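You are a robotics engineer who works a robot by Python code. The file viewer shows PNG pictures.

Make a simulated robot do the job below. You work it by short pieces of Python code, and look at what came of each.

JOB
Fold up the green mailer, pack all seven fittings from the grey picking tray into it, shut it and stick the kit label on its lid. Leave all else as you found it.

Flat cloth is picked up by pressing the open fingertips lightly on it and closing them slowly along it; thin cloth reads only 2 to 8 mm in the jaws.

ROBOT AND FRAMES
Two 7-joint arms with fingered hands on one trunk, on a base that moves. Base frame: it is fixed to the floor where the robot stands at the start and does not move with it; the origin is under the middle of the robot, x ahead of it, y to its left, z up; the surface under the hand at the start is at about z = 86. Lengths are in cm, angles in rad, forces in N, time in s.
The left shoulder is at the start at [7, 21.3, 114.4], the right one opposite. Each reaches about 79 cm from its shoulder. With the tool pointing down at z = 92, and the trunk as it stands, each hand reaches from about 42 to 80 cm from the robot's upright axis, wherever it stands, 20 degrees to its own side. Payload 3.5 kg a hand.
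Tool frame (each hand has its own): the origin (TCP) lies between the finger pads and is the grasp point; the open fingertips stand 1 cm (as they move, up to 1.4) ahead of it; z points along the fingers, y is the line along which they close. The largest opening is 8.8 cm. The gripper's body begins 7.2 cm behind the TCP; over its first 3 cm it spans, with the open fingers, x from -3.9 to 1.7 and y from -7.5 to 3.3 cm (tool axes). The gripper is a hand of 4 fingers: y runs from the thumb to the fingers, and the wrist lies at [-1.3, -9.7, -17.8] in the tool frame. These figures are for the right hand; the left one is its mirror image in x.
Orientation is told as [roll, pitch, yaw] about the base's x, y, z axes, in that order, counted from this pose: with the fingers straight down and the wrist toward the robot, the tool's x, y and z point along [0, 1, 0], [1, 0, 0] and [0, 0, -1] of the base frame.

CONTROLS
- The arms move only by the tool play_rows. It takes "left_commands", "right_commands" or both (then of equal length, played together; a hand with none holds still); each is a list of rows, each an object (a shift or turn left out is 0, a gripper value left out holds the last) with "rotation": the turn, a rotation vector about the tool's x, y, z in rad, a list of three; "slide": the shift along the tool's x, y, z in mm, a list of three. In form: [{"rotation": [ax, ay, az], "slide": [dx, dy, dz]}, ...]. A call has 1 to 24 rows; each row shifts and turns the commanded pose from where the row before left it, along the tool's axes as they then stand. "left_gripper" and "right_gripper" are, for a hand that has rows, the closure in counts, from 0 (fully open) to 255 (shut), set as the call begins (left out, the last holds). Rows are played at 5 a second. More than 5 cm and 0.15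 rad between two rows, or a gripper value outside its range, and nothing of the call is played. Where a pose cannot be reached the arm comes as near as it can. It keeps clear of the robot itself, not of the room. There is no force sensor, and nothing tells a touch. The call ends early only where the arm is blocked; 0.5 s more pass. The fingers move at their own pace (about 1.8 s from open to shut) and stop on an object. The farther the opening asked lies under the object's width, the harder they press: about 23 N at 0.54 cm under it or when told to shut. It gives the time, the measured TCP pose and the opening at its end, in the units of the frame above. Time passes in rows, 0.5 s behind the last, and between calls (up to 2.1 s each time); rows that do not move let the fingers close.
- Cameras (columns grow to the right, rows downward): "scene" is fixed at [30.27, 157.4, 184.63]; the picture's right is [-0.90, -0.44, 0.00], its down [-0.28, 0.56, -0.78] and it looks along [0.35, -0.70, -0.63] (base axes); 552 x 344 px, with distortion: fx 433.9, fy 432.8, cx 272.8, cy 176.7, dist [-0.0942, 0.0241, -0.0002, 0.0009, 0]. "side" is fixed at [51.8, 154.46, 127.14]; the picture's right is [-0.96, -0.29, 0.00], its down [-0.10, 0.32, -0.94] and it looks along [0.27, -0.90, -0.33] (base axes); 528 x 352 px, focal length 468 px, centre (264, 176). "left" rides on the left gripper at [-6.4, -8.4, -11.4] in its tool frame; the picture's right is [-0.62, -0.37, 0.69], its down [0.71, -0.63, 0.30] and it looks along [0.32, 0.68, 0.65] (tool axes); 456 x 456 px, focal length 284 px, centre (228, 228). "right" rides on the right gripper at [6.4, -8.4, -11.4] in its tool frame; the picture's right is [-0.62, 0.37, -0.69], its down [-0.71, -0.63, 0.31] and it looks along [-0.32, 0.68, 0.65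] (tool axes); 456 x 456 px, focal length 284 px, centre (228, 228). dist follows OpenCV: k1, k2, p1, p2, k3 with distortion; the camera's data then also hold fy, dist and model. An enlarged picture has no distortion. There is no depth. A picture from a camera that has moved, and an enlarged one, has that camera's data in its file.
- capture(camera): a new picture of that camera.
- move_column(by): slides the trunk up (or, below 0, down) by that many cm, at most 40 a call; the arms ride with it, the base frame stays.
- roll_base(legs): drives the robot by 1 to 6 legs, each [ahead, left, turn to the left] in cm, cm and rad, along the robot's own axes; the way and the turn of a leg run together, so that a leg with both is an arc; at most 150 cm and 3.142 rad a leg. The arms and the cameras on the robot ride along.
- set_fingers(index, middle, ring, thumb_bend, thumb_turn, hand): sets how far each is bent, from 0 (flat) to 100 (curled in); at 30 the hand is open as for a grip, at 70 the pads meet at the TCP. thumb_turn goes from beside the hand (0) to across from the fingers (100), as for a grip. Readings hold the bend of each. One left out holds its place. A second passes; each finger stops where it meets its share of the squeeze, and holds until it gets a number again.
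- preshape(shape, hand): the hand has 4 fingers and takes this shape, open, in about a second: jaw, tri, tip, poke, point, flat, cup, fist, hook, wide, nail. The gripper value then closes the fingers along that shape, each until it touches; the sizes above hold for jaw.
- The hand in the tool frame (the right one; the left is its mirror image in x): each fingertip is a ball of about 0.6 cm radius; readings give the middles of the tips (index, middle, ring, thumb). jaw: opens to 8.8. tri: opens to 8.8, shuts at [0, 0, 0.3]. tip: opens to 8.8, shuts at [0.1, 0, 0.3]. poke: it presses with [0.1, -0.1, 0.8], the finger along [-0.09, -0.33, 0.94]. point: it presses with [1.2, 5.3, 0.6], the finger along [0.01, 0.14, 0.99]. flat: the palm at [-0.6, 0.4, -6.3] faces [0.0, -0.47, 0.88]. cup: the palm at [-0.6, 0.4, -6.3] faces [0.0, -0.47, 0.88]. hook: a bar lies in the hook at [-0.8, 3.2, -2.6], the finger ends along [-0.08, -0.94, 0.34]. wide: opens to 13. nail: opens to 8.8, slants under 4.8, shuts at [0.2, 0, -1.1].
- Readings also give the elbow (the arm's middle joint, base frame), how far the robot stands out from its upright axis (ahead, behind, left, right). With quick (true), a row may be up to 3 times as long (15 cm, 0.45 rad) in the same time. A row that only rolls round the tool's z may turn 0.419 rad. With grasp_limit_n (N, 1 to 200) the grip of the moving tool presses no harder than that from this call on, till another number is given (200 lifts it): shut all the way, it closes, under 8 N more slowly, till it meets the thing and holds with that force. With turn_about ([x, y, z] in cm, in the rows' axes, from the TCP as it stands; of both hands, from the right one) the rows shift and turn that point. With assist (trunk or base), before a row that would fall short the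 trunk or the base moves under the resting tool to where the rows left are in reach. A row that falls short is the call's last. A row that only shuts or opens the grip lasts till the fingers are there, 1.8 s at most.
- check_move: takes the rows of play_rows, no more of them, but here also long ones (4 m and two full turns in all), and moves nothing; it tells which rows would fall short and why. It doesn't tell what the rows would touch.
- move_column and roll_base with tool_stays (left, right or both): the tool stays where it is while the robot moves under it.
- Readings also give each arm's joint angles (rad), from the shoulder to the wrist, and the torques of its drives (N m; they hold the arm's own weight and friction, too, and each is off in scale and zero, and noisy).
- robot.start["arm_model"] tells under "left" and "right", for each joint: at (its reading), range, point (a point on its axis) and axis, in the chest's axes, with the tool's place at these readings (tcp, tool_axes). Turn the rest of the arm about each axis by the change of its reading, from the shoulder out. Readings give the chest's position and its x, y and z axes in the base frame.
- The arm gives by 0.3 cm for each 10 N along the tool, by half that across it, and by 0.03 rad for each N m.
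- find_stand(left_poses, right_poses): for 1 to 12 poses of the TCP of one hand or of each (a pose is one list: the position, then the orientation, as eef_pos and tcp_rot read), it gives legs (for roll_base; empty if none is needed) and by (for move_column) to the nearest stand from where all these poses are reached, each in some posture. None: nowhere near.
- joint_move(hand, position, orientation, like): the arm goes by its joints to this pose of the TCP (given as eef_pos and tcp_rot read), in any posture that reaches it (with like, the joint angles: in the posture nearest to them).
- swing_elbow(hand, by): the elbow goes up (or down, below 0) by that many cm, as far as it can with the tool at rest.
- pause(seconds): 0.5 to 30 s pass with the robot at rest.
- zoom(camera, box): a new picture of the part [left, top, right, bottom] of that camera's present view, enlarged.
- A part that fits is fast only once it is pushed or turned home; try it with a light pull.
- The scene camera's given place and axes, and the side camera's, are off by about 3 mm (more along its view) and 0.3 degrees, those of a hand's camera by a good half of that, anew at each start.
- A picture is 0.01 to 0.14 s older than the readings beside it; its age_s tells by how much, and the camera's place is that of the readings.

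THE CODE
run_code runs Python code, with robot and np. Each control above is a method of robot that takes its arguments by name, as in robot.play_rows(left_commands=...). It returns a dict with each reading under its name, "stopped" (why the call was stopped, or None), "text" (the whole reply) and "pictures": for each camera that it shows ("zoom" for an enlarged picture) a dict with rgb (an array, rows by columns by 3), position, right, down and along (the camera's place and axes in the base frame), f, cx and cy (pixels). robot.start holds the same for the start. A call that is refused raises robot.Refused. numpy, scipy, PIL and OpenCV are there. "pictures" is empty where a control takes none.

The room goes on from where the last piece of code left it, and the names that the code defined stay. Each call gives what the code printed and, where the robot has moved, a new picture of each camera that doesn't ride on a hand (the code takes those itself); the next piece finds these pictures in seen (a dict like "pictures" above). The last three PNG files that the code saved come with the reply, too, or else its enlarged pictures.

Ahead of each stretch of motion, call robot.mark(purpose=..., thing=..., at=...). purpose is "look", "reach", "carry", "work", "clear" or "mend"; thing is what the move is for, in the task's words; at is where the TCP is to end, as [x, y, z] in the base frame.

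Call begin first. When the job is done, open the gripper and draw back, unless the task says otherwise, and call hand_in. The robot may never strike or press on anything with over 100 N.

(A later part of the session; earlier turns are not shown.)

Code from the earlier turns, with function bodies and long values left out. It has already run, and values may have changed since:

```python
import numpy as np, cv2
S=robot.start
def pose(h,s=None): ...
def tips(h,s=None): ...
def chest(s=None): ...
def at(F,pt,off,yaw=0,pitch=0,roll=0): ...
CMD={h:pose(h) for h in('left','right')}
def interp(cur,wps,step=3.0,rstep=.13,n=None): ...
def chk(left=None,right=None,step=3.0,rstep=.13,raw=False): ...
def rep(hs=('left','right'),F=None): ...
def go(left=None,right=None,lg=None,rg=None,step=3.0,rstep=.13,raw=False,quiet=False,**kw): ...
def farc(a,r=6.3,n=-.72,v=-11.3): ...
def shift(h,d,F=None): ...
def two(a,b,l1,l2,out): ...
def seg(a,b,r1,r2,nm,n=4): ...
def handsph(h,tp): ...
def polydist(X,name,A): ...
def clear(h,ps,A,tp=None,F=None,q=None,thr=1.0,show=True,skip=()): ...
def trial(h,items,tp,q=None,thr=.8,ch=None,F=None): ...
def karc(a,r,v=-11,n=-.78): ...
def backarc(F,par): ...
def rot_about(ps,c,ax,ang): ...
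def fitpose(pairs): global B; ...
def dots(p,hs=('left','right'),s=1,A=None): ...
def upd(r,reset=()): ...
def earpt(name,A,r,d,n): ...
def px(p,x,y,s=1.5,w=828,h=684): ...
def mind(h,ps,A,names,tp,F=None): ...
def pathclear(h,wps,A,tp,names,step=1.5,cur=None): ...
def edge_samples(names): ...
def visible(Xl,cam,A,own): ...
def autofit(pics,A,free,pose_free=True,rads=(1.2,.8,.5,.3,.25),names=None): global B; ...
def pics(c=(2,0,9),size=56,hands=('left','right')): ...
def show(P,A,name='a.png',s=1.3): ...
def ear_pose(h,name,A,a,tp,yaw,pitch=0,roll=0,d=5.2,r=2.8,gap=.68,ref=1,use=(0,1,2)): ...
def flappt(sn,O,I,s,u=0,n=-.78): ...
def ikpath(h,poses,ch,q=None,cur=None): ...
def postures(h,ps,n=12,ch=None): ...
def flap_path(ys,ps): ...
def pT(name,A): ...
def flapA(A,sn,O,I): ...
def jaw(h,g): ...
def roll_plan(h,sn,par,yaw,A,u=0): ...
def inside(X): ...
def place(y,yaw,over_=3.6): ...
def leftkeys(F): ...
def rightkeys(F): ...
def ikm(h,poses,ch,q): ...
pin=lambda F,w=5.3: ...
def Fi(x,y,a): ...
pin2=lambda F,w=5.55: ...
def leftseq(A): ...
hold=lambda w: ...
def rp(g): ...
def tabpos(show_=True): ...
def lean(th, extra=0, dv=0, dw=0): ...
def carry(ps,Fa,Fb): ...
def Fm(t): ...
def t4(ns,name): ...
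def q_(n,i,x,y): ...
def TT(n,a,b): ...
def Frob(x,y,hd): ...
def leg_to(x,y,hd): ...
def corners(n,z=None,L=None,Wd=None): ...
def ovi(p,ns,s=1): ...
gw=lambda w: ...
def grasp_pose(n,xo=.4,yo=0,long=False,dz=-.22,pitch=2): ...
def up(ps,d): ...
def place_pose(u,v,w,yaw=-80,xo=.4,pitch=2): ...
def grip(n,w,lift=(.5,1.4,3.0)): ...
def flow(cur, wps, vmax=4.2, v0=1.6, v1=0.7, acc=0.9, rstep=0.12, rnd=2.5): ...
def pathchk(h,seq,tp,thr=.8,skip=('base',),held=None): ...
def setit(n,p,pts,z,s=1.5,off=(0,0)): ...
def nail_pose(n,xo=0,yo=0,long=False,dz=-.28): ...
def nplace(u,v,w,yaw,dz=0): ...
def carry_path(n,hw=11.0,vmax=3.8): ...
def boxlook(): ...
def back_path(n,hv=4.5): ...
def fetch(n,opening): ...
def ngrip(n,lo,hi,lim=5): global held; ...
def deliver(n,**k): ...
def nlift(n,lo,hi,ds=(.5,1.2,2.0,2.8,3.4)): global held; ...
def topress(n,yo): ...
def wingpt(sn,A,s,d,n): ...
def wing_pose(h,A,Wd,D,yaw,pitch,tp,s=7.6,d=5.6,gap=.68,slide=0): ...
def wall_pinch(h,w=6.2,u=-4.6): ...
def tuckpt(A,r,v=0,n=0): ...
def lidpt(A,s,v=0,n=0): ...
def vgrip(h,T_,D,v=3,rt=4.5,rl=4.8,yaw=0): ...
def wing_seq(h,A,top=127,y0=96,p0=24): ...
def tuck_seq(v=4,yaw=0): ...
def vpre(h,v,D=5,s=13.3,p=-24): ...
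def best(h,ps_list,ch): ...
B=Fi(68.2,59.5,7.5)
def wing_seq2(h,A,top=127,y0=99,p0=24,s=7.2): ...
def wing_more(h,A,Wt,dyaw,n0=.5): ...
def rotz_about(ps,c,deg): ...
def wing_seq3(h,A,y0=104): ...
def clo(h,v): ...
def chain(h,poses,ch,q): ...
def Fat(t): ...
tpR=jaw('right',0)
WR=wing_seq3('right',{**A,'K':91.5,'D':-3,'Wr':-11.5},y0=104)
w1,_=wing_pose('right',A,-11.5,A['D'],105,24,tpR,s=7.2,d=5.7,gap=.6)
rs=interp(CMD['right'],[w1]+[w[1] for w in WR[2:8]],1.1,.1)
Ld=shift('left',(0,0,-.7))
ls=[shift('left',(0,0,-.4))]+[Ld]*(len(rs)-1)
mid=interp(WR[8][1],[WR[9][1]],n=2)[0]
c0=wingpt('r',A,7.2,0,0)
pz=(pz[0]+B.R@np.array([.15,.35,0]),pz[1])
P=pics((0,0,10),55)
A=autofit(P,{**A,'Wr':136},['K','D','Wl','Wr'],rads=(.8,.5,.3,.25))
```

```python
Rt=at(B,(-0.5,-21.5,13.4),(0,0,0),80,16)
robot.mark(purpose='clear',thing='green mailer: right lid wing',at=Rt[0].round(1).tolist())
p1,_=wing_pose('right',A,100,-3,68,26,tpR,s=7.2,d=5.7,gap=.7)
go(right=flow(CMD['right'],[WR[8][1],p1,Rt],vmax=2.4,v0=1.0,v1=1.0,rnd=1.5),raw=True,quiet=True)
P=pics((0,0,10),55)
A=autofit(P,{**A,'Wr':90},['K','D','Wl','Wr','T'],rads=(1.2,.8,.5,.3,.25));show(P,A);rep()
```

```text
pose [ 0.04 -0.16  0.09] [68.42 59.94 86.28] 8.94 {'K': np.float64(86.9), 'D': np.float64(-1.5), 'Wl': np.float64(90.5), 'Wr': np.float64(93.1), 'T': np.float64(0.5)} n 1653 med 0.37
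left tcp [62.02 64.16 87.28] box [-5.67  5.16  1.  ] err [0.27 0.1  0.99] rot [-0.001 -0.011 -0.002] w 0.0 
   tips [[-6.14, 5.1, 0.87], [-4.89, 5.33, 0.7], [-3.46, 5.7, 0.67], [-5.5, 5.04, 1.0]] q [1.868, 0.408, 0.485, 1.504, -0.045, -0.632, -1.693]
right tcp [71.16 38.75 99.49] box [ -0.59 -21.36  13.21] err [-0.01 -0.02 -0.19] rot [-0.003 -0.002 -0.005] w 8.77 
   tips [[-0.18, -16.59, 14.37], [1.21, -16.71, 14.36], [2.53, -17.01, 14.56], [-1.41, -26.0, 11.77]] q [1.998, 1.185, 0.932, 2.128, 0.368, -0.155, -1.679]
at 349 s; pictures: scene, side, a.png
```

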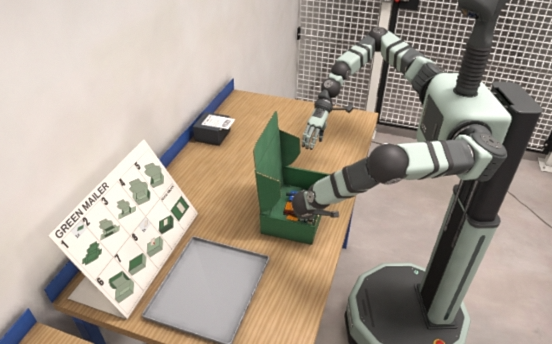

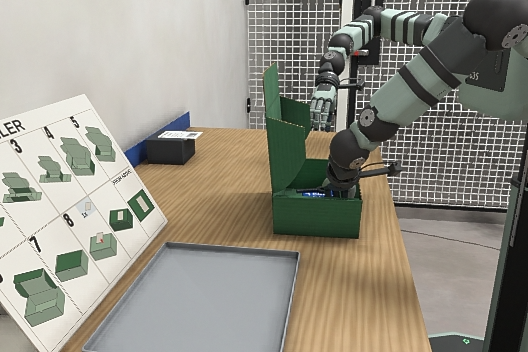

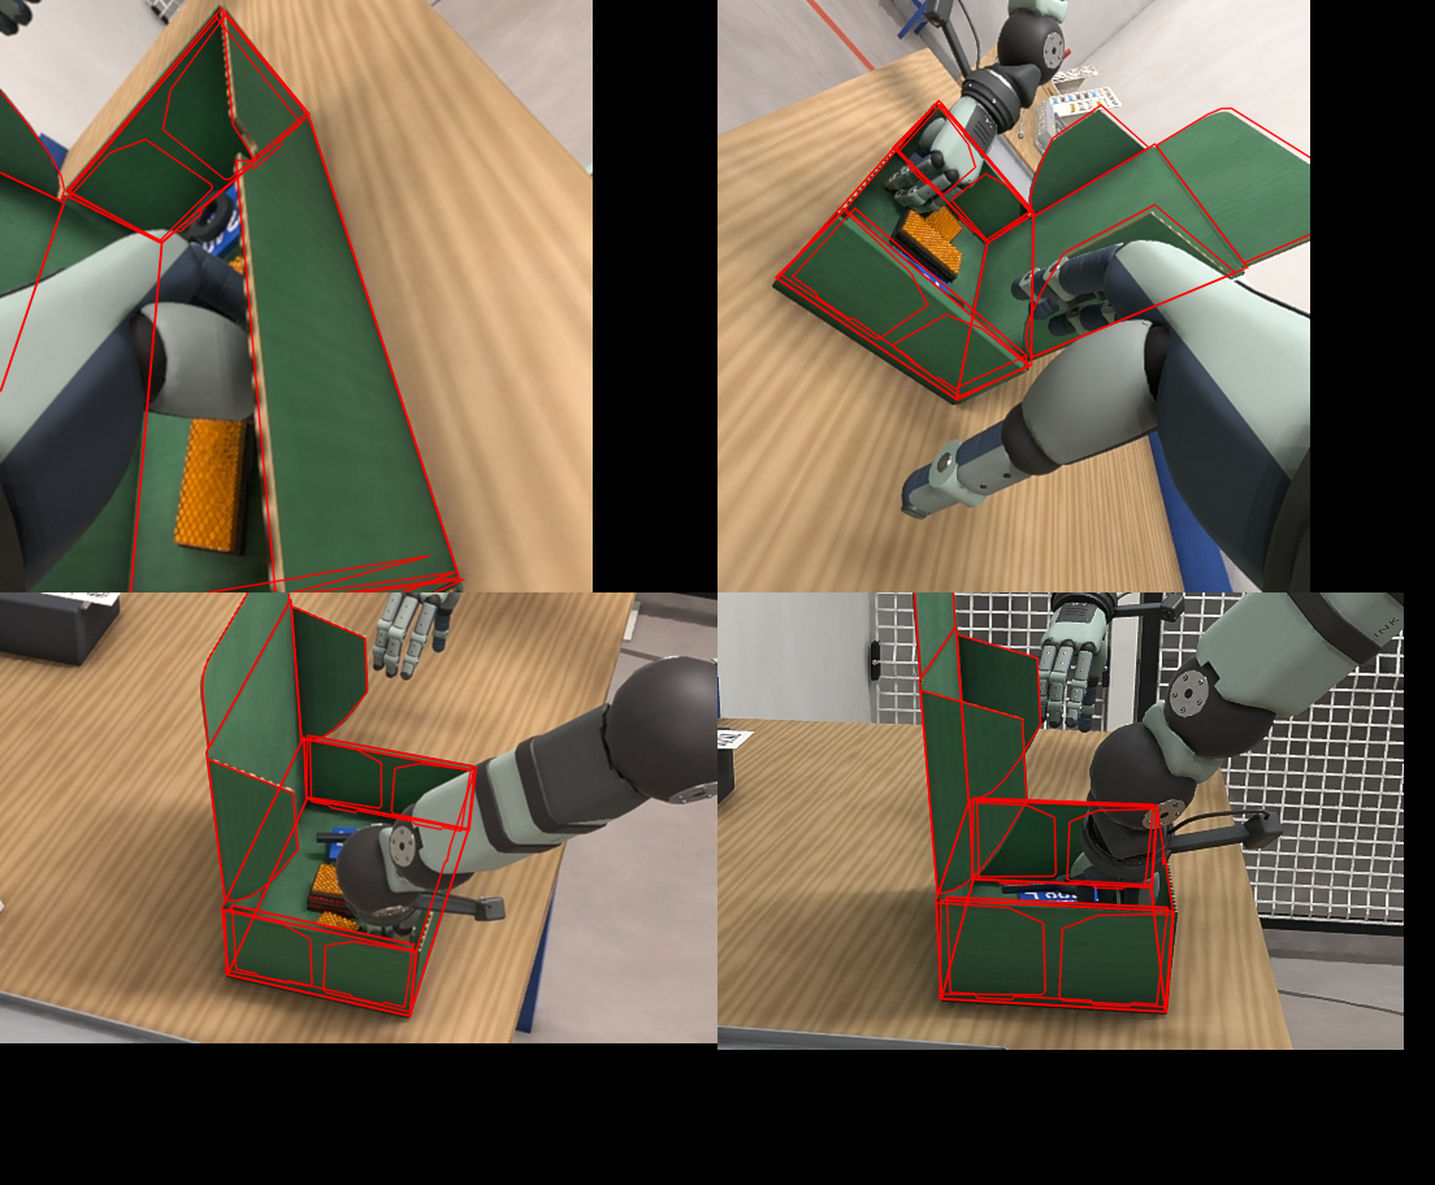

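```python
A1={**A,'K':87.5}
def tuck_seq2(v=3):
    o=[]
    for T_,D,p,r in [(0,A['D'],26,5.2),(8,1,33,5.2),(26,1,42,5.2),(50,1,52,5.2),(80,1,63,5.2),(108,1,74,5.2)]:
        A2={**A1,'T':T_,'D':D} if T_ else dict(A);o.append(('T%d'%T_,at(B,tuckpt(A2,r,v),(0,0,.3),0,p),A2))
    return o
TS=tuck_seq2(2.5);t0=TS[0][1]
pre=at(B,tuckpt(A,7.2,2.5)+np.array([-1.0,0,1.5]),(0,0,0),0,24)
tl=jaw('left',110)
ls=flow(CMD['left'],[up(CMD['left'],11),at(B,(-1.5,3.5,27),(0,0,0),-22,16),at(B,(3.5,2.8,33),(0,0,0),-5,22),pre,t0],v1=.8)
pathchk('left',ls,tl,thr=1.5);print([round(float(x),1) for x in B.l(t0[0])])
qq=chain('left',ls,chest(),np.array(S['left_joint angles']))[1];sv=CMD['left'];CMD['left']=t0;trial('left',TS,jaw('left',255),q=qq,thr=1.5);CMD['left']=sv
WP=(B.w((-4.6,-12.55,6.0)),B.ori(86,4))
rs=flow(CMD['right'],[up(WP,5.5),WP],v1=.8);pathchk('right',rs,jaw('right',150),thr=1.5);pathchk('right',rs[:3],jaw('right',0),thr=1.5)
```

```text
18 rows, ik 0.49 {'F:thT': 0.7, 'table:midT': 1.3}
[10.2, 2.5, 29.2]
T0 ik 0.0/0.72 ['T:ringT -0.4']
T8 ik 0.0/0.62 ['T:ringT -0.4']
T26 ik 0.0/0.47 ['T:ringT -0.3']
T50 ik 0.0/0.37 ['T:ringT -0.2']
T80 ik 0.0/0.23 ['T:idxT -0.2']
T108 ik 0.0/0.25 ['T:th2 -0.3']
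7 rows, ik 0.40 {'Or:thT': 1.4, 'Rr:ringT': 1.2, 'Ir:ringT': 1.0}
3 rows, ik 0.40 {}
at 349 s; pictures: none, as the robot has not moved
```

```python
def tuck_seq2(v=3,r=5.5):
    o=[]
    for T_,D,p in [(0,A['D'],26),(8,1,33),(26,1,44),(50,0,56),(80,-2,69),(108,-4,80)]:
        A2={**A1,'T':T_,'D':D} if T_ else dict(A);o.append(('T%d'%T_,at(B,tuckpt(A2,r,v),(0,0,.3),0,p),A2))
    return o
TS=tuck_seq2(2.5);t0=TS[0][1]
sv=CMD['left'];CMD['left']=t0;trial('left',TS,jaw('left',255),q=qq,thr=1.5);CMD['left']=sv
ls=flow(CMD['left'],[up(CMD['left'],11),at(B,(-1.5,3.5,27),(0,0,0),-22,16),at(B,(3.5,2.8,33),(0,0,0),-5,22),pre,up(t0,-.2)],v1=.8)
rs=flow(CMD['right'],[up(WP,5.5),WP],v1=.8,vmax=2.5)
rs=[CMD['right']]*2+rs;rs+=[rs[-1]]*(len(ls)-len(rs))
robot.mark(purpose='reach',thing='green mailer: tuck flap',at=t0[0].round(1).tolist())
go(left=ls,right=rs,lg=115,rg=160,raw=True)
P=pics((0,0,14),60)
A=autofit(P,A,['K','D','Wl','Wr','T'],rads=(.8,.5,.3,.25));show(P,A);print(tuckpt(A,5.5,2.5));rep()
```

```text
T0 ik 0.0/0.72 ['T:ringT -0.4']
T8 ik 0.0/0.62 ['T:ringT -0.4']
T26 ik 0.0/0.45 ['T:ringT -0.3']
T50 ik 0.0/0.39 ['T:ringT -0.2']
T80 ik 0.0/0.22 ['T:idxT -0.2']
T108 ik 0.0/0.26 ['T:idxT -0.2']
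left tcp [ 78.02  64.32 115.63] box [10.16  2.84 29.35] err [-0.02  0.34  0.06] rot [ 0.001  0.007 -0.001] w 4.69 
   tips [[13.06, 2.31, 30.36], [13.02, 3.76, 30.39], [12.82, 5.08, 30.7], [7.5, 2.86, 27.86]] q [2.426, 0.284, 0.744, 1.761, 0.433, 0.302, -0.401]
right tcp [65.88 47.09 92.05] box [ -4.51 -12.3    5.77] err [ 0.09  0.25 -0.23] rot [-0.001  0.003  0.001] w 3.27 
   tips [[-4.83, -9.99, 5.66], [-3.51, -10.16, 5.54], [-2.06, -10.1, 5.85], [-4.59, -14.55, 5.42]] q [1.805, 0.724, 0.988, 2.033, 0.396, 0.059, -1.545]
pose [0.   0.15 0.02] [68.4  60.09 86.28] 8.96 {'K': np.float64(87.2), 'D': np.float64(-1.8), 'Wl': np.float64(95.1), 'Wr': np.float64(93.2), 'T': np.float64(1.1)} n 1392 med 0.36
[10.1882643   2.5        29.22972074]
left tcp [ 78.02  64.32 115.63] box [10.16  2.68 29.35] err [-0.02  0.34  0.06] rot [ 0.001  0.007 -0.001] w 4.69 
   tips [[13.06, 2.16, 30.36], [13.02, 3.61, 30.39], [12.82, 4.93, 30.7], [7.5, 2.7, 27.86]] q [2.426, 0.284, 0.744, 1.761, 0.433, 0.302, -0.401]
right tcp [65.88 47.09 92.05] box [ -4.51 -12.45   5.77] err [ 0.09  0.25 -0.23] rot [-0.001  0.003  0.001] w 3.27 
   tips [[-4.83, -10.14, 5.66], [-3.51, -10.31, 5.54], [-2.07, -10.25, 5.85], [-4.6, -14.7, 5.42]] q [1.805, 0.724, 0.988, 2.033, 0.396, 0.059, -1.545]
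at 354 s; pictures: scene, side, a.png
```

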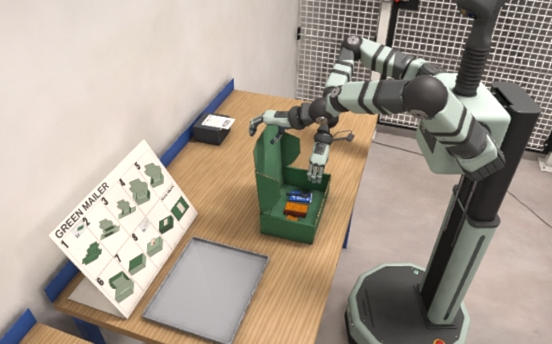

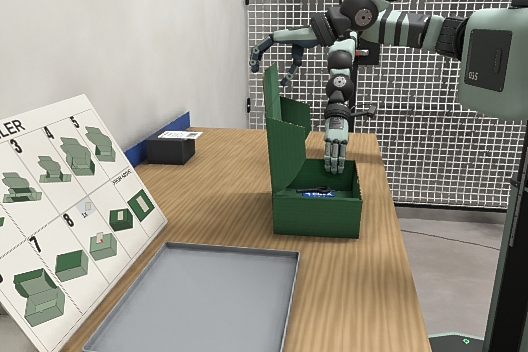

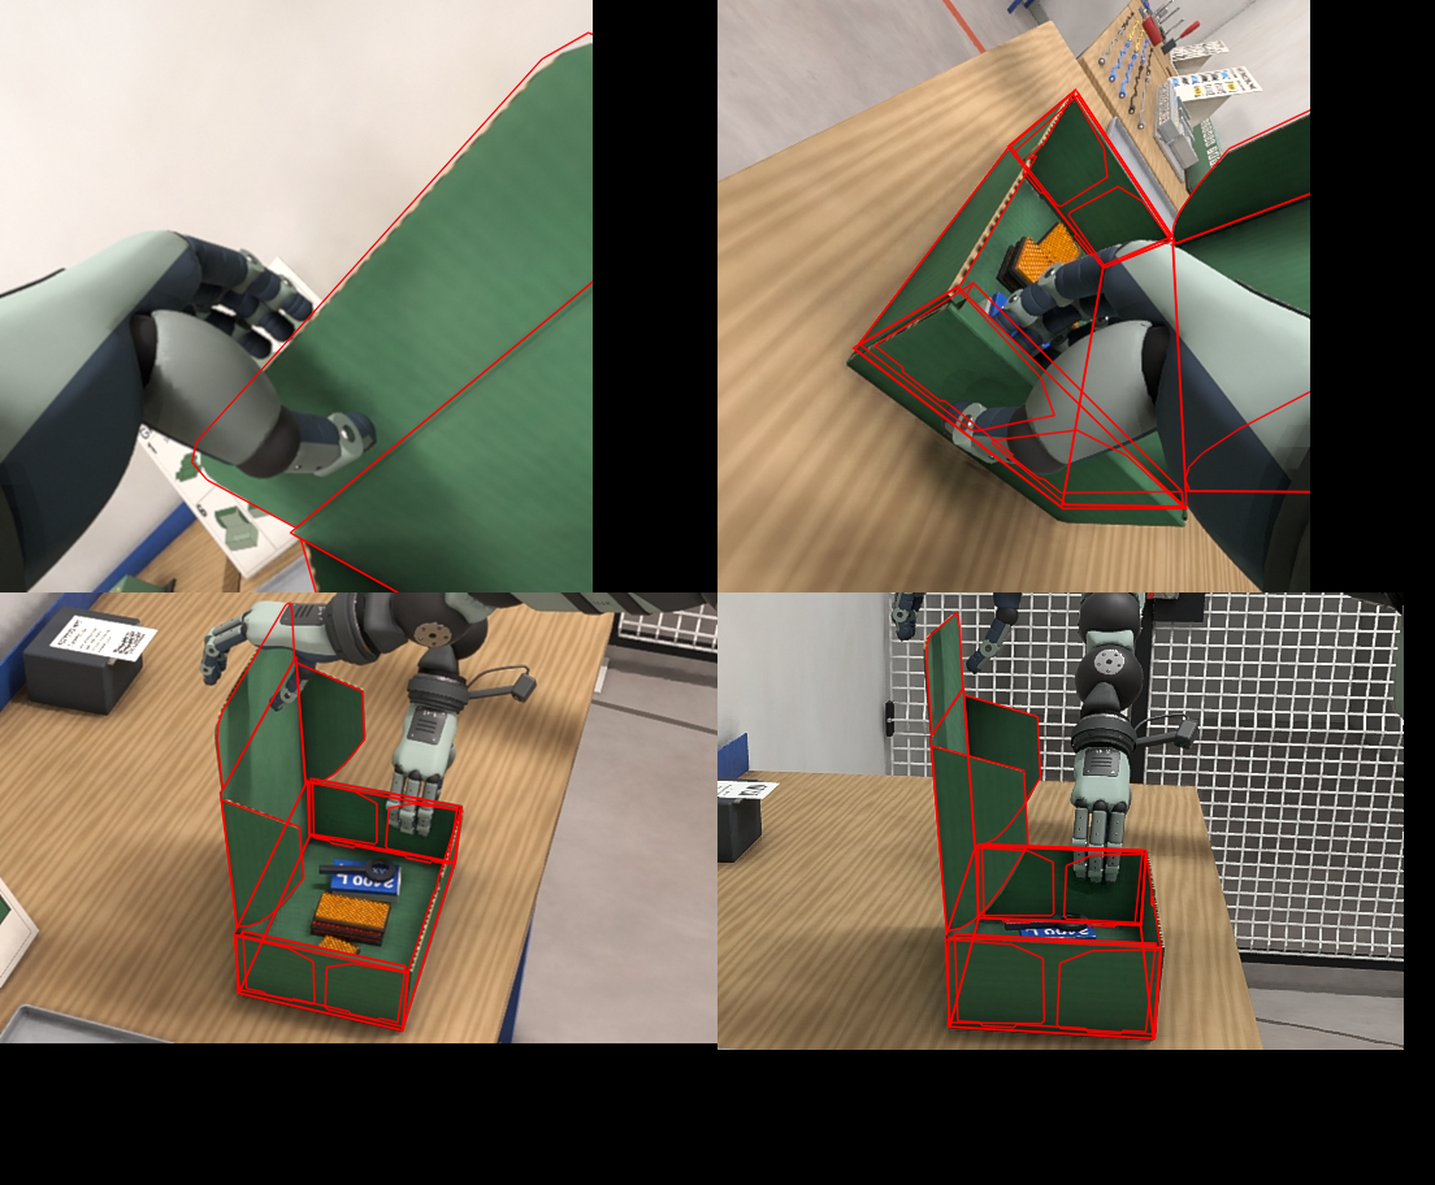

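```python
Rh=(CMD['right'][0]+B.R@np.array([0,-.3,0]),CMD['right'][1])
go(left=[CMD['left']]*3,right=[Rh]*3,lg=255,rg=255,raw=True,quiet=True)
print(S['left_grip_width'],S['right_grip_width'])
robot.mark(purpose='work',thing='green mailer: tuck flap',at=TS[-1][1][0].round(1).tolist())
ls=interp(CMD['left'],[up(t[1],-.2) for t in TS[1:4]],.9,.1)
go(left=ls,right=[up(Rh,-.3)]*len(ls),raw=True,quiet=True)
P=pics((0,0,14),60)
A=autofit(P,{**A,'T':48,'D':0},['K','D','T'],rads=(1.5,1.2,.8,.5,.3,.25));show(P,A);rep()
```

```text
2.85 1.19
pose [-0.06 -0.57  0.26] [68.43 59.52 86.28] 9.22 {'K': np.float64(86.5), 'D': np.float64(7.4), 'T': np.float64(32.9)} n 1323 med 0.38
left tcp [ 72.7   63.38 114.4 ] box [ 4.84  3.13 28.12] err [-0.17  0.23  0.66] rot [-0.003 -0.006  0.003] w 0.29 
   tips [[5.26, 2.57, 28.22], [5.3, 3.92, 28.3], [5.15, 5.43, 28.4], [4.43, 3.04, 27.64]] q [2.358, 0.084, 0.154, 2.138, -0.902, 1.232, -1.028]
right tcp [65.88 46.6  91.9 ] box [ -4.58 -12.34   5.62] err [ 0.02  0.07 -0.08] rot [-0.001  0.001  0.003] w 0.48 
   tips [[-4.94, -11.62, 5.36], [-3.66, -11.47, 5.4], [-2.17, -11.43, 5.69], [-4.7, -13.18, 5.37]] q [1.782, 0.728, 0.974, 2.018, 0.375, 0.059, -1.574]
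at 357 s; pictures: scene, side, a.png
```

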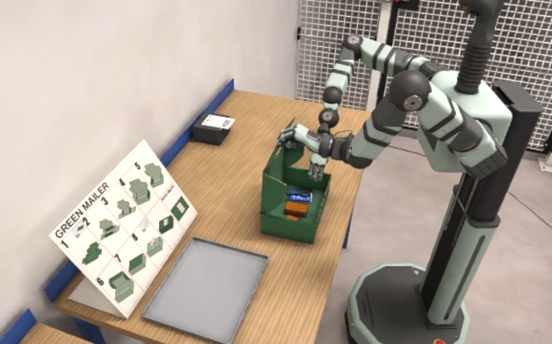

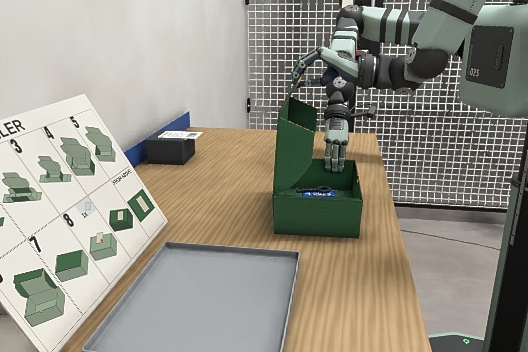

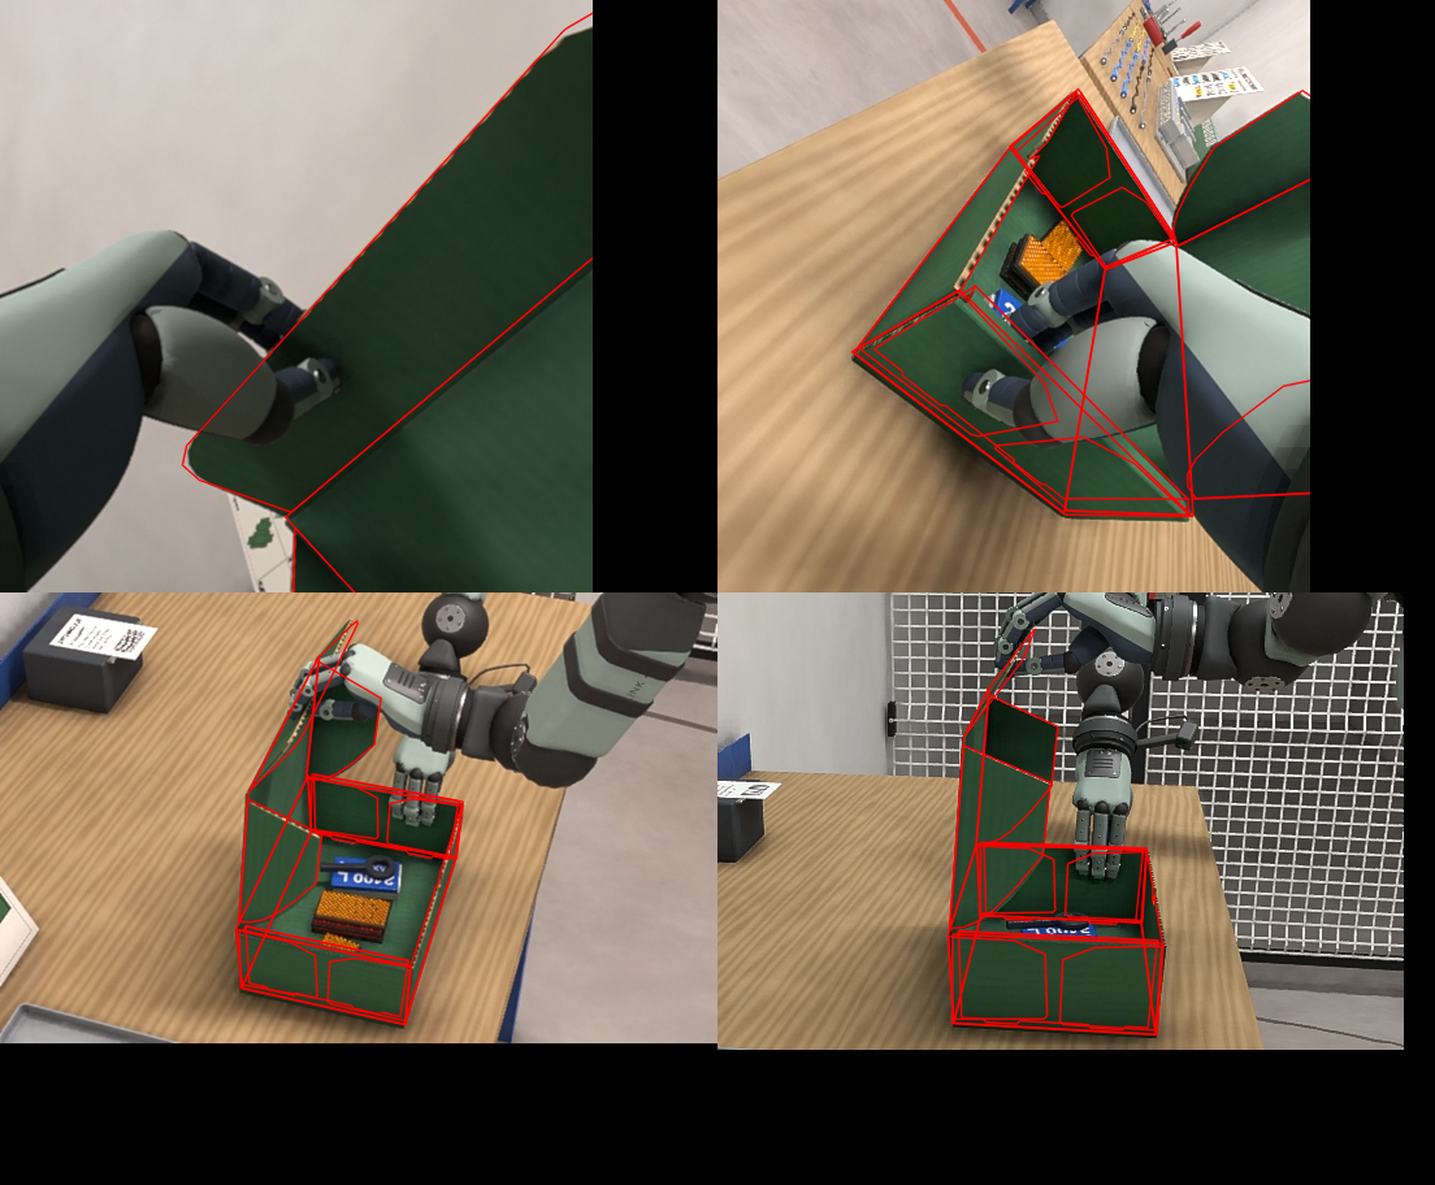

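```python
Rp,t=pT('T',A);tp_=B.l(tips('left'));loc=(tp_-t)@Rp;print(loc.round(2).tolist(),(tuckpt(A,0,0)-t)@Rp)
A1={**A}
def tk(T_,D,p,r=5.2,v=2.9,sag=.45):
    A2={**A1,'T':T_,'D':D};return ('T%d'%T_,up(at(B,tuckpt(A2,r,v),(0,0,.3),0,p),-sag),A2)
TS=[tk(62,1,62),tk(82,-1,70),tk(104,-3,78)]
trial('left',TS,S['left_fingertips'],thr=1.5)
print(chk(left=[t[1] for t in TS]))
```

```text
[[36.98, 2.57, -0.81], [37.02, 3.92, -0.89], [37.19, 5.43, -0.83], [37.01, 3.04, 0.19]] [ 3.20000000e+01  0.00000000e+00 -6.12470104e-15]
T62 ik 0.4/0.02 ['T:midT -0.6']
T82 ik 0.0/0.15 ['T:ringT -0.6']
T104 ik 0.0/0.08 ['T:ringT -0.6']
check 3 rows: every row is in reach
left fingertips at the last pose, as now bent (base frame): [[73.3, 62.8, 109.2], [73.1, 64.2, 109.3], [72.7, 65.6, 109.3], [72.8, 63.2, 108.4]]
{'stopped': None, 'text': 'every row is in reach\nleft fingertips at the last pose, as now bent (base frame): [[73.3, 62.8, 109.2], [73.1, 64.2, 109.3], [72.7, 65.6, 109.3], [72.8, 63.2, 108.4]]', 'every row is in reach': '', 'left fingertips at the last pose, as now bent (base frame)': [[73.3, 62.8, 109.2], [73.1, 64.2, 109.3], [72.7, 65.6, 109.3], [72.8, 63.2, 108.4]], 'pictures': {}}
at 357 s; pictures: scene, side
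```

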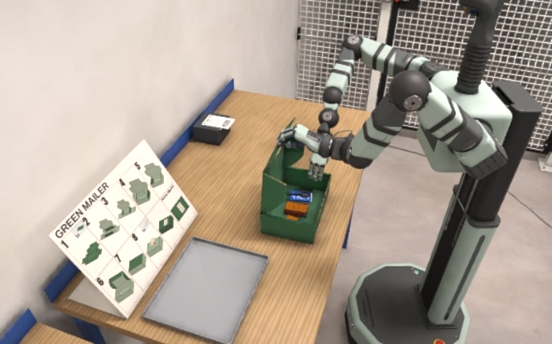

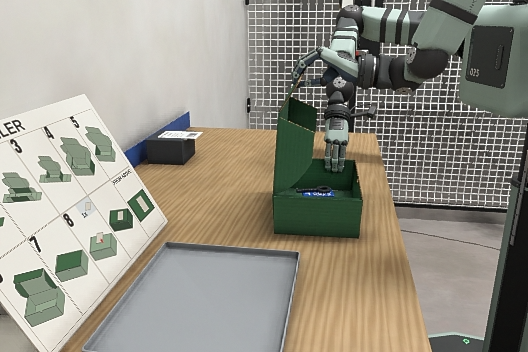

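```python
TS=[tk(62,1,60,5.1),tk(82,-1,68,5.1),tk(103,-3,76,5.1)]
go(left=[t[1] for t in TS],step=.9,rstep=.08,quiet=True)
P=pics((0,0,14),60)
A=autofit(P,{**A,'T':98,'D':-1},['K','D','T'],rads=(1.5,1.2,.8,.5,.3,.25));show(P,A);rep()
```

```text
pose [ 0.01  0.17 -0.04] [68.41 59.69 86.28] 9.18 {'K': np.float64(85.9), 'D': np.float64(-1.6), 'T': np.float64(103.7)} n 1354 med 0.35
left tcp [ 73.03  63.44 109.77] box [ 5.15  2.97 23.49] err [0.03 0.24 0.76] rot [-0.    -0.013 -0.003] w 0.06 
   tips [[5.52, 2.47, 23.66], [5.48, 3.9, 23.77], [5.12, 5.24, 23.74], [5.22, 2.82, 22.61]] q [0.969, 0.618, 1.473, 1.894, -1.21, 0.372, -2.56]
right tcp [65.86 46.62 91.93] box [ -4.61 -12.49   5.65] err [ 0.    0.09 -0.05] rot [ 0.004 -0.     0.005] w 0.49 
   tips [[-4.77, -11.76, 5.37], [-3.68, -11.62, 5.44], [-2.2, -11.58, 5.73], [-4.72, -13.33, 5.4]] q [1.782, 0.728, 0.974, 2.019, 0.375, 0.061, -1.574]
at 361 s; pictures: scene, side, a.png
```

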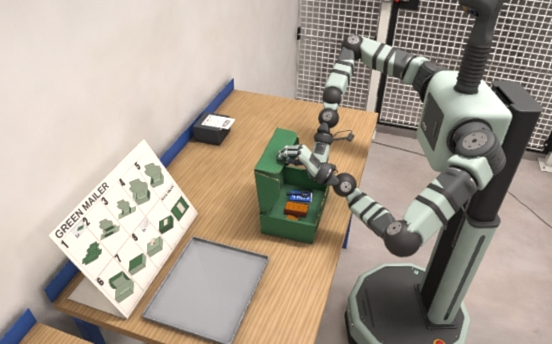

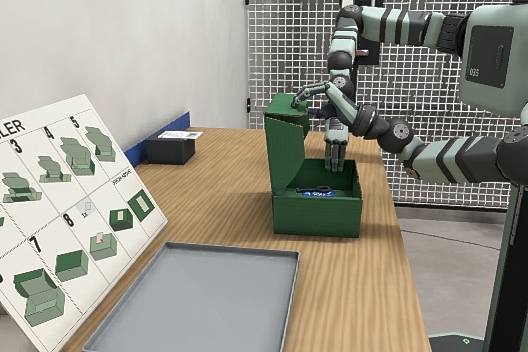

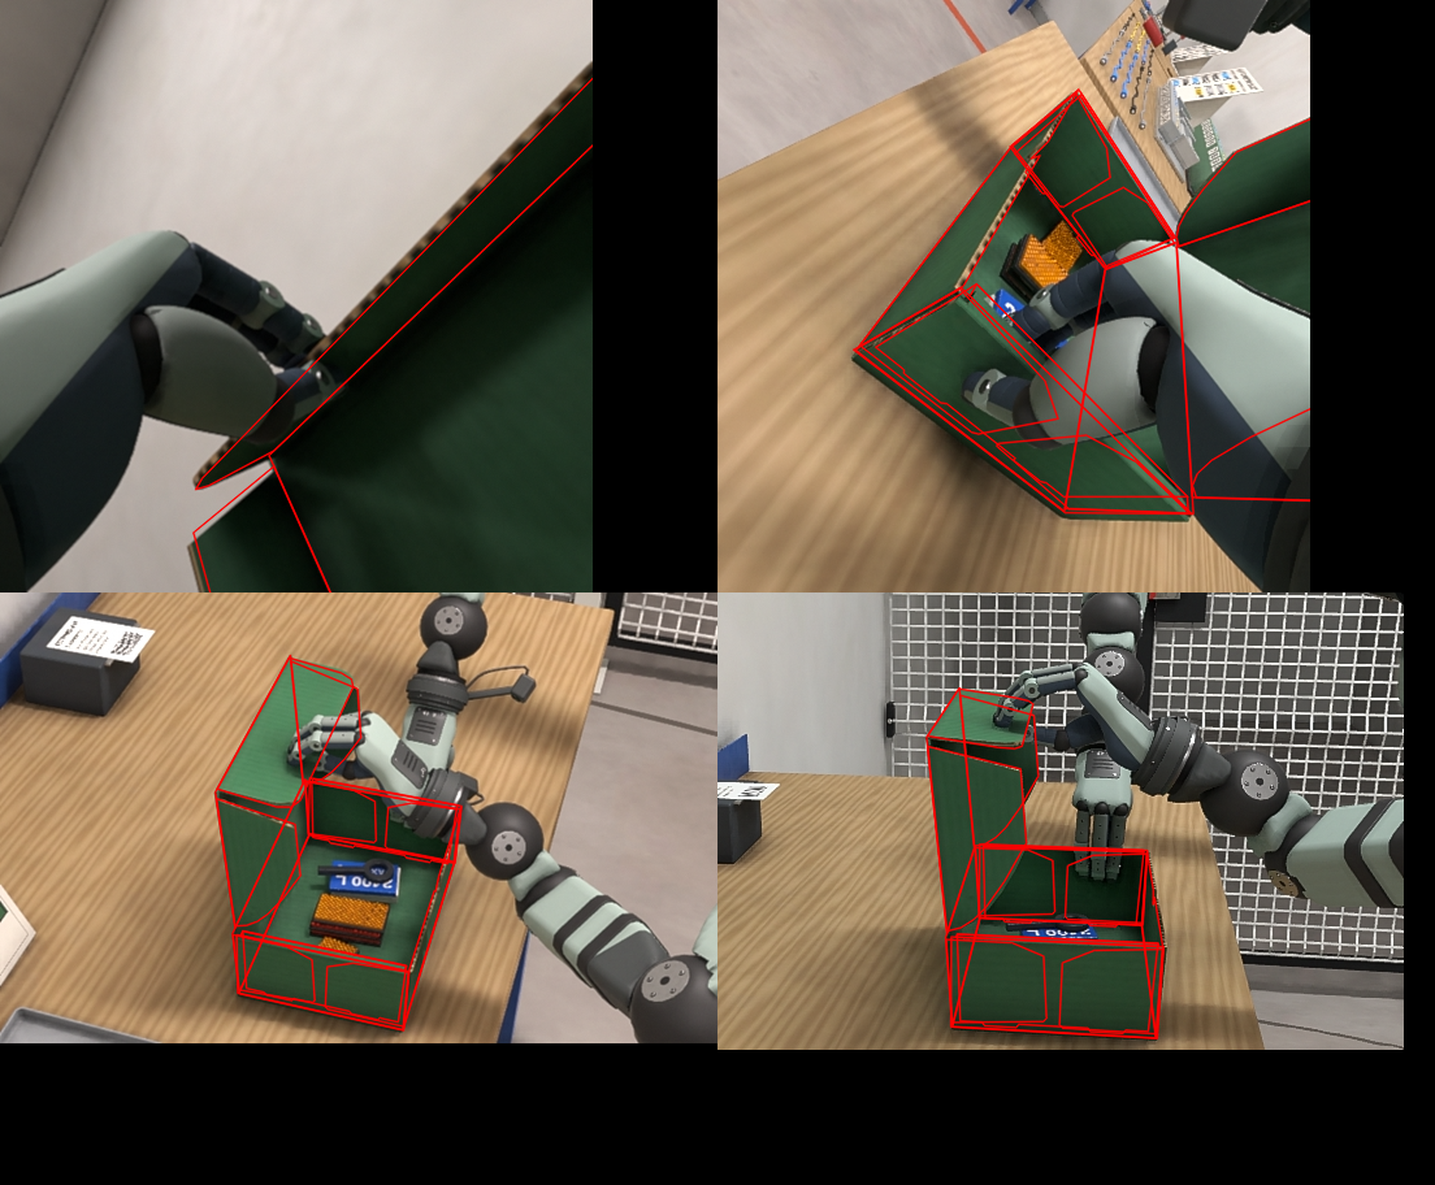

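```python
print(S['left_elbow'])
GV=98;tv=jaw('left',GV);fm=(tv[0]+tv[1])/2;LV=np.linalg.norm((fm-tv[3])[1:]);print(tv.round(2).tolist(),LV)
def AA(T_,Dt): 
    K=float(np.interp(Dt,[-5,8,20],[86,89,92]));return {**A,'K':K,'D':Dt-(K-90),'T':T_}
def thumbpose(T_,Dt,p,rt=4.8,v=2.5,n=-.9):
    A2=AA(T_,Dt);return ('%d/%d'%(T_,Dt),at(B,tuckpt(A2,rt,v,n),tv[3],0,p),A2)
def fgap(it):
    Rp,t=pT('D',it[2]);l=(B.l(it[1][0]+it[1][1]@fm)-t)@Rp;return round(32-l[0],2),round(-l[2],2)
for T_,Dt,p in [(68,-5,-12),(85,5,-14),(100,13,-12),(110,17,-10),(110,17,-6),(110,17,-8)]:
    it=thumbpose(T_,Dt,p);print(it[0],p,'finger rl,n',fgap(it),B.l(it[1][0]).round(1),clear('left',it[1],it[2],tv,show=False),'R:',clear('right',pose('right'),it[2],thr=2.5,show=False,skip=('base','Or','Ir','Rr','Fer','Ker')))
Ar=AA(68,-5);print('tuck tip',tuckpt(Ar,7.2,0).round(1),'crease',tuckpt(Ar,0,0).round(1))
way=[('a',at(B,(3.6,2.8,25.6),(0,0,0),0,60),Ar),('b',at(B,(3.0,2.8,28.2),(0,0,0),0,38),Ar),('c',at(B,(4.6,2.7,30.6),(0,0,0),0,14),Ar),('d',up(thumbpose(68,-5,-10)[1],2.2),Ar),thumbpose(68,-5,-12)]
trial('left',way,tv,thr=1.5)
print(chk(left=[w[1] for w in way]+[thumbpose(*x)[1] for x in [(85,5,-14),(100,13,-12),(110,17,-8)]])['text'])
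```

```text
[33.28, 77.35, 106.83]
[[-0.46, 3.25, 0.26], [0.91, 3.3, 0.27], [2.33, 3.32, -0.03], [0.04, -3.32, 0.2]] 6.598360284994745
68/-5 -12 finger rl,n (np.float64(-1.76), np.float64(2.43)) [ 9.6  2.5 26.2] ['T:thT 0.1'] R: []
85/5 -14 finger rl,n (np.float64(0.9), np.float64(1.51)) [ 5.5  2.5 24. ] ['D:idxT 0.7', 'T:thT 0.1'] R: ['Wr:palm 1.7']
100/13 -12 finger rl,n (np.float64(2.8), np.float64(1.07)) [ 3.1  2.5 21.8] ['D:idxT 0.3', 'T:thT 0.1'] R: ['Wr:palm 0.4']
110/17 -10 finger rl,n (np.float64(3.85), np.float64(1.03)) [ 2.3  2.5 20.5] ['D:idxT 0.3', 'T:thT 0.1'] R: ['Wr:palm -0.3']
110/17 -6 finger rl,n (np.float64(3.44), np.float64(1.23)) [ 2.3  2.5 20.8] ['D:idxT 0.4', 'T:thT 0.1'] R: ['Wr:palm -0.3']
110/17 -8 finger rl,n (np.float64(3.65), np.float64(1.13)) [ 2.3  2.5 20.7] ['D:idxT 0.4', 'T:thT 0.1'] R: ['Wr:palm -0.3']
tuck tip [ 3.7  0.  27. ] crease [10.1  0.  23.7]
a ik 0.0/0.37 ['T:idxT 1.2']
b ik 0.0/0.34 []
c ik 0.0/0.47 []
d ik 0.0/0.42 []
68/-5 ik 0.0/0.40 ['T:thT 0.1']
check 16 rows: every row is in reach
left fingertips at the last pose, as now bent (base frame): [[70.5, 62.2, 106.7], [70.4, 63.6, 106.7], [70.1, 64.9, 107.0], [69.4, 62.4, 106.9]]
every row is in reach
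left fingertips at the last pose, as now bent (base frame): [[70.5, 62.2, 106.7], [70.4, 63.6, 106.7], [70.1, 64.9, 107.0], [69.4, 62.4, 106.9]]
at 361 s; pictures: scene, side
```

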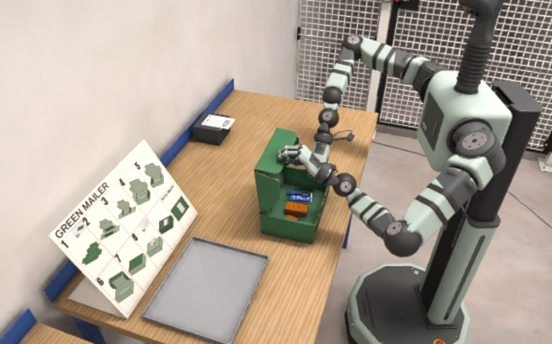

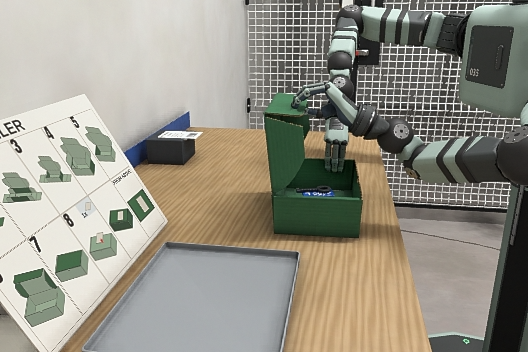

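```python
robot.mark(purpose='reach',thing='green mailer: lid and tuck flap',at=way[-1][1][0].round(1).tolist())
w00=at(B,(4.8,2.8,24.4),(0,0,0),0,70)
ls=[CMD['left'],up(CMD['left'],.5)]+flow(up(CMD['left'],.5),[w00]+[w[1] for w in way[:4]],vmax=3.5,v0=1.5,v1=1.2,rstep=.14,rnd=1.5)
print(len(ls));go(left=ls,lg=GV,raw=True,quiet=True)
P=pics((0,0,14),60)
A=autofit(P,{**A,'T':68,'D':-1},['K','D','T'],rads=(1.5,1.2,.8,.5,.3,.25));show(P,A);rep()
```

```text
15
pose [ 0.19  0.06 -0.83] [68.59 59.78 86.28] 8.35 {'K': np.float64(85.2), 'D': np.float64(-0.6), 'T': np.float64(65.2)} n 1444 med 0.27
left tcp [ 77.57  63.77 115.02] box [ 9.47  2.64 28.74] err [0.11 0.11 0.22] rot [-0.006  0.001 -0.005] w 5.48 
   tips [[12.66, 2.22, 27.83], [12.64, 3.57, 27.76], [12.86, 4.94, 28.13], [6.11, 2.59, 29.09]] q [2.037, 0.03, 1.384, 0.756, 1.353, -0.25, -1.093]
right tcp [65.98 46.65 91.83] box [ -4.49 -12.61   5.55] err [ 0.12  0.1  -0.15] rot [ 0.002 -0.     0.005] w 0.47 
   tips [[-4.9, -11.81, 5.35], [-3.58, -11.72, 5.34], [-2.09, -11.73, 5.78], [-4.64, -13.53, 5.37]] q [1.784, 0.73, 0.974, 2.025, 0.377, 0.065, -1.574]
at 366 s; pictures: scene, side, a.png
```

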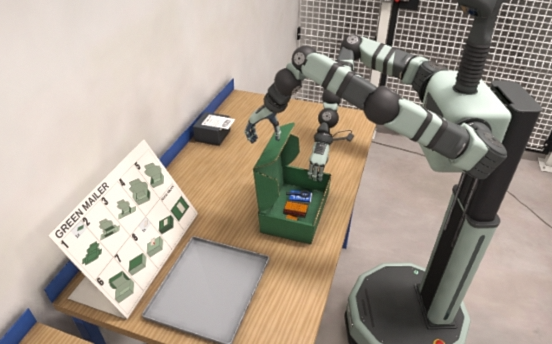

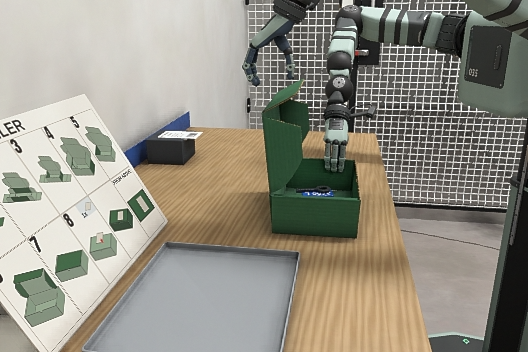

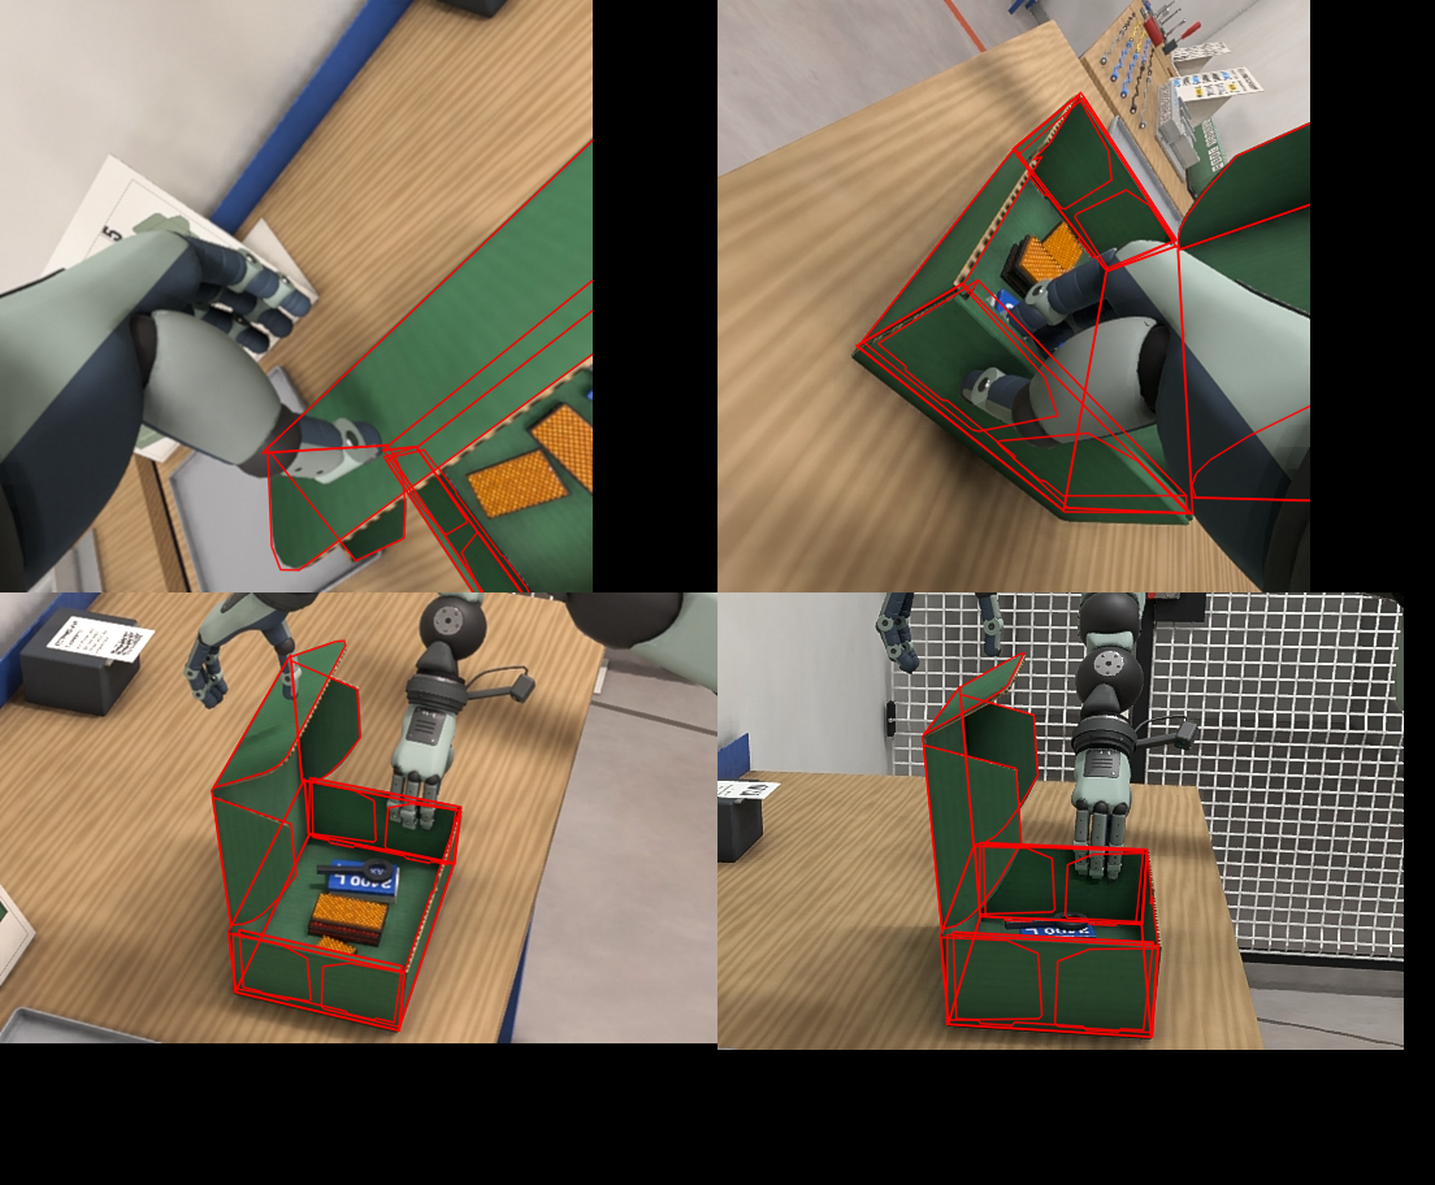

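```python
def AA(T_,Dt,K=85.5): return {**A,'K':K,'D':Dt-(K-90),'T':T_}
its=[thumbpose(65,-5.4,-11,n=-.9),thumbpose(76,-1,-13,n=-.65),thumbpose(88,4,-15,n=-.5),thumbpose(99,8,-16,n=-.4),thumbpose(105,10,-16,n=-.35)]
for it in its: print(it[0],fgap(it),B.l(it[1][0]).round(1),clear('right',pose('right'),it[2],thr=2.5,show=False,skip=('base','Or','Ir','Rr','Fer','Ker')))
robot.mark(purpose='work',thing='green mailer: lid and tuck flap',at=its[-1][1][0].round(1).tolist())
go(left=[i[1] for i in its],step=.9,quiet=True)
P=pics((0,0,14),60)
A=autofit(P,AA(102,10),['K','D','T'],rads=(1.5,1.2,.8,.5,.3,.25));show(P,A);rep()
def contacts():
    T=B.l(tips('left'));Rp,t=pT('D',A);l=(T[:3]-t)@Rp;Rq,tq=pT('T',A);m=(T[3]-tq)@Rq
    print('fingers rl',(32-l[:,0]).round(2),'n',(-l[:,2]).round(2),'thumb r %.2f n %.2f'%(m[0]-32,-m[2]),'Dt %.1f'%(A['D']+A['K']-90),'tuck tip',tuckpt(A,7.2,0,-.3).round(2))
contacts()
```

```text
65/-5 (np.float64(-2.13), np.float64(2.59)) [ 9.9  2.5 26.5] []
76/-1 (np.float64(-0.35), np.float64(1.94)) [ 7.9  2.5 25.1] []
88/4 (np.float64(1.55), np.float64(1.44)) [ 6.1  2.5 23.4] ['Wr:palm 2.2']
99/8 (np.float64(3.1), np.float64(1.2)) [ 5.1  2.5 21.9] ['Wr:palm 1.6']
105/10 (np.float64(3.86), np.float64(1.17)) [ 4.8  2.5 21.1] ['Wr:palm 1.3']
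pose [-0.   -0.   -0.39] [68.59 59.77 86.28] 7.96 {'K': np.float64(87.4), 'D': np.float64(14.5), 'T': np.float64(100.8)} n 1293 med 0.32
left tcp [ 72.74  63.11 107.69] box [ 4.58  2.73 21.41] err [-0.19  0.23  0.32] rot [-0.     0.004 -0.004] w 5.61 
   tips [[7.65, 2.29, 20.16], [7.63, 3.64, 20.1], [7.9, 5.01, 20.45], [1.04, 2.73, 22.13]] q [2.012, 0.194, 1.262, 1.206, 1.23, -0.246, -0.833]
right tcp [65.91 46.64 91.93] box [ -4.47 -12.64   5.65] err [ 0.05  0.1  -0.05] rot [0.002 0.002 0.005] w 0.47 
   tips [[-4.89, -11.72, 5.41], [-3.58, -11.75, 5.49], [-2.07, -11.74, 5.88], [-4.58, -13.39, 5.36]] q [1.784, 0.73, 0.974, 2.025, 0.377, 0.061, -1.574]
fingers rl [3.71 3.76 3.48] n [1.66 1.62 1.96] thumb r 4.41 n 0.41 Dt 11.9 tuck tip [-1.49  0.   20.95]
at 369 s; pictures: scene, side, a.png
```

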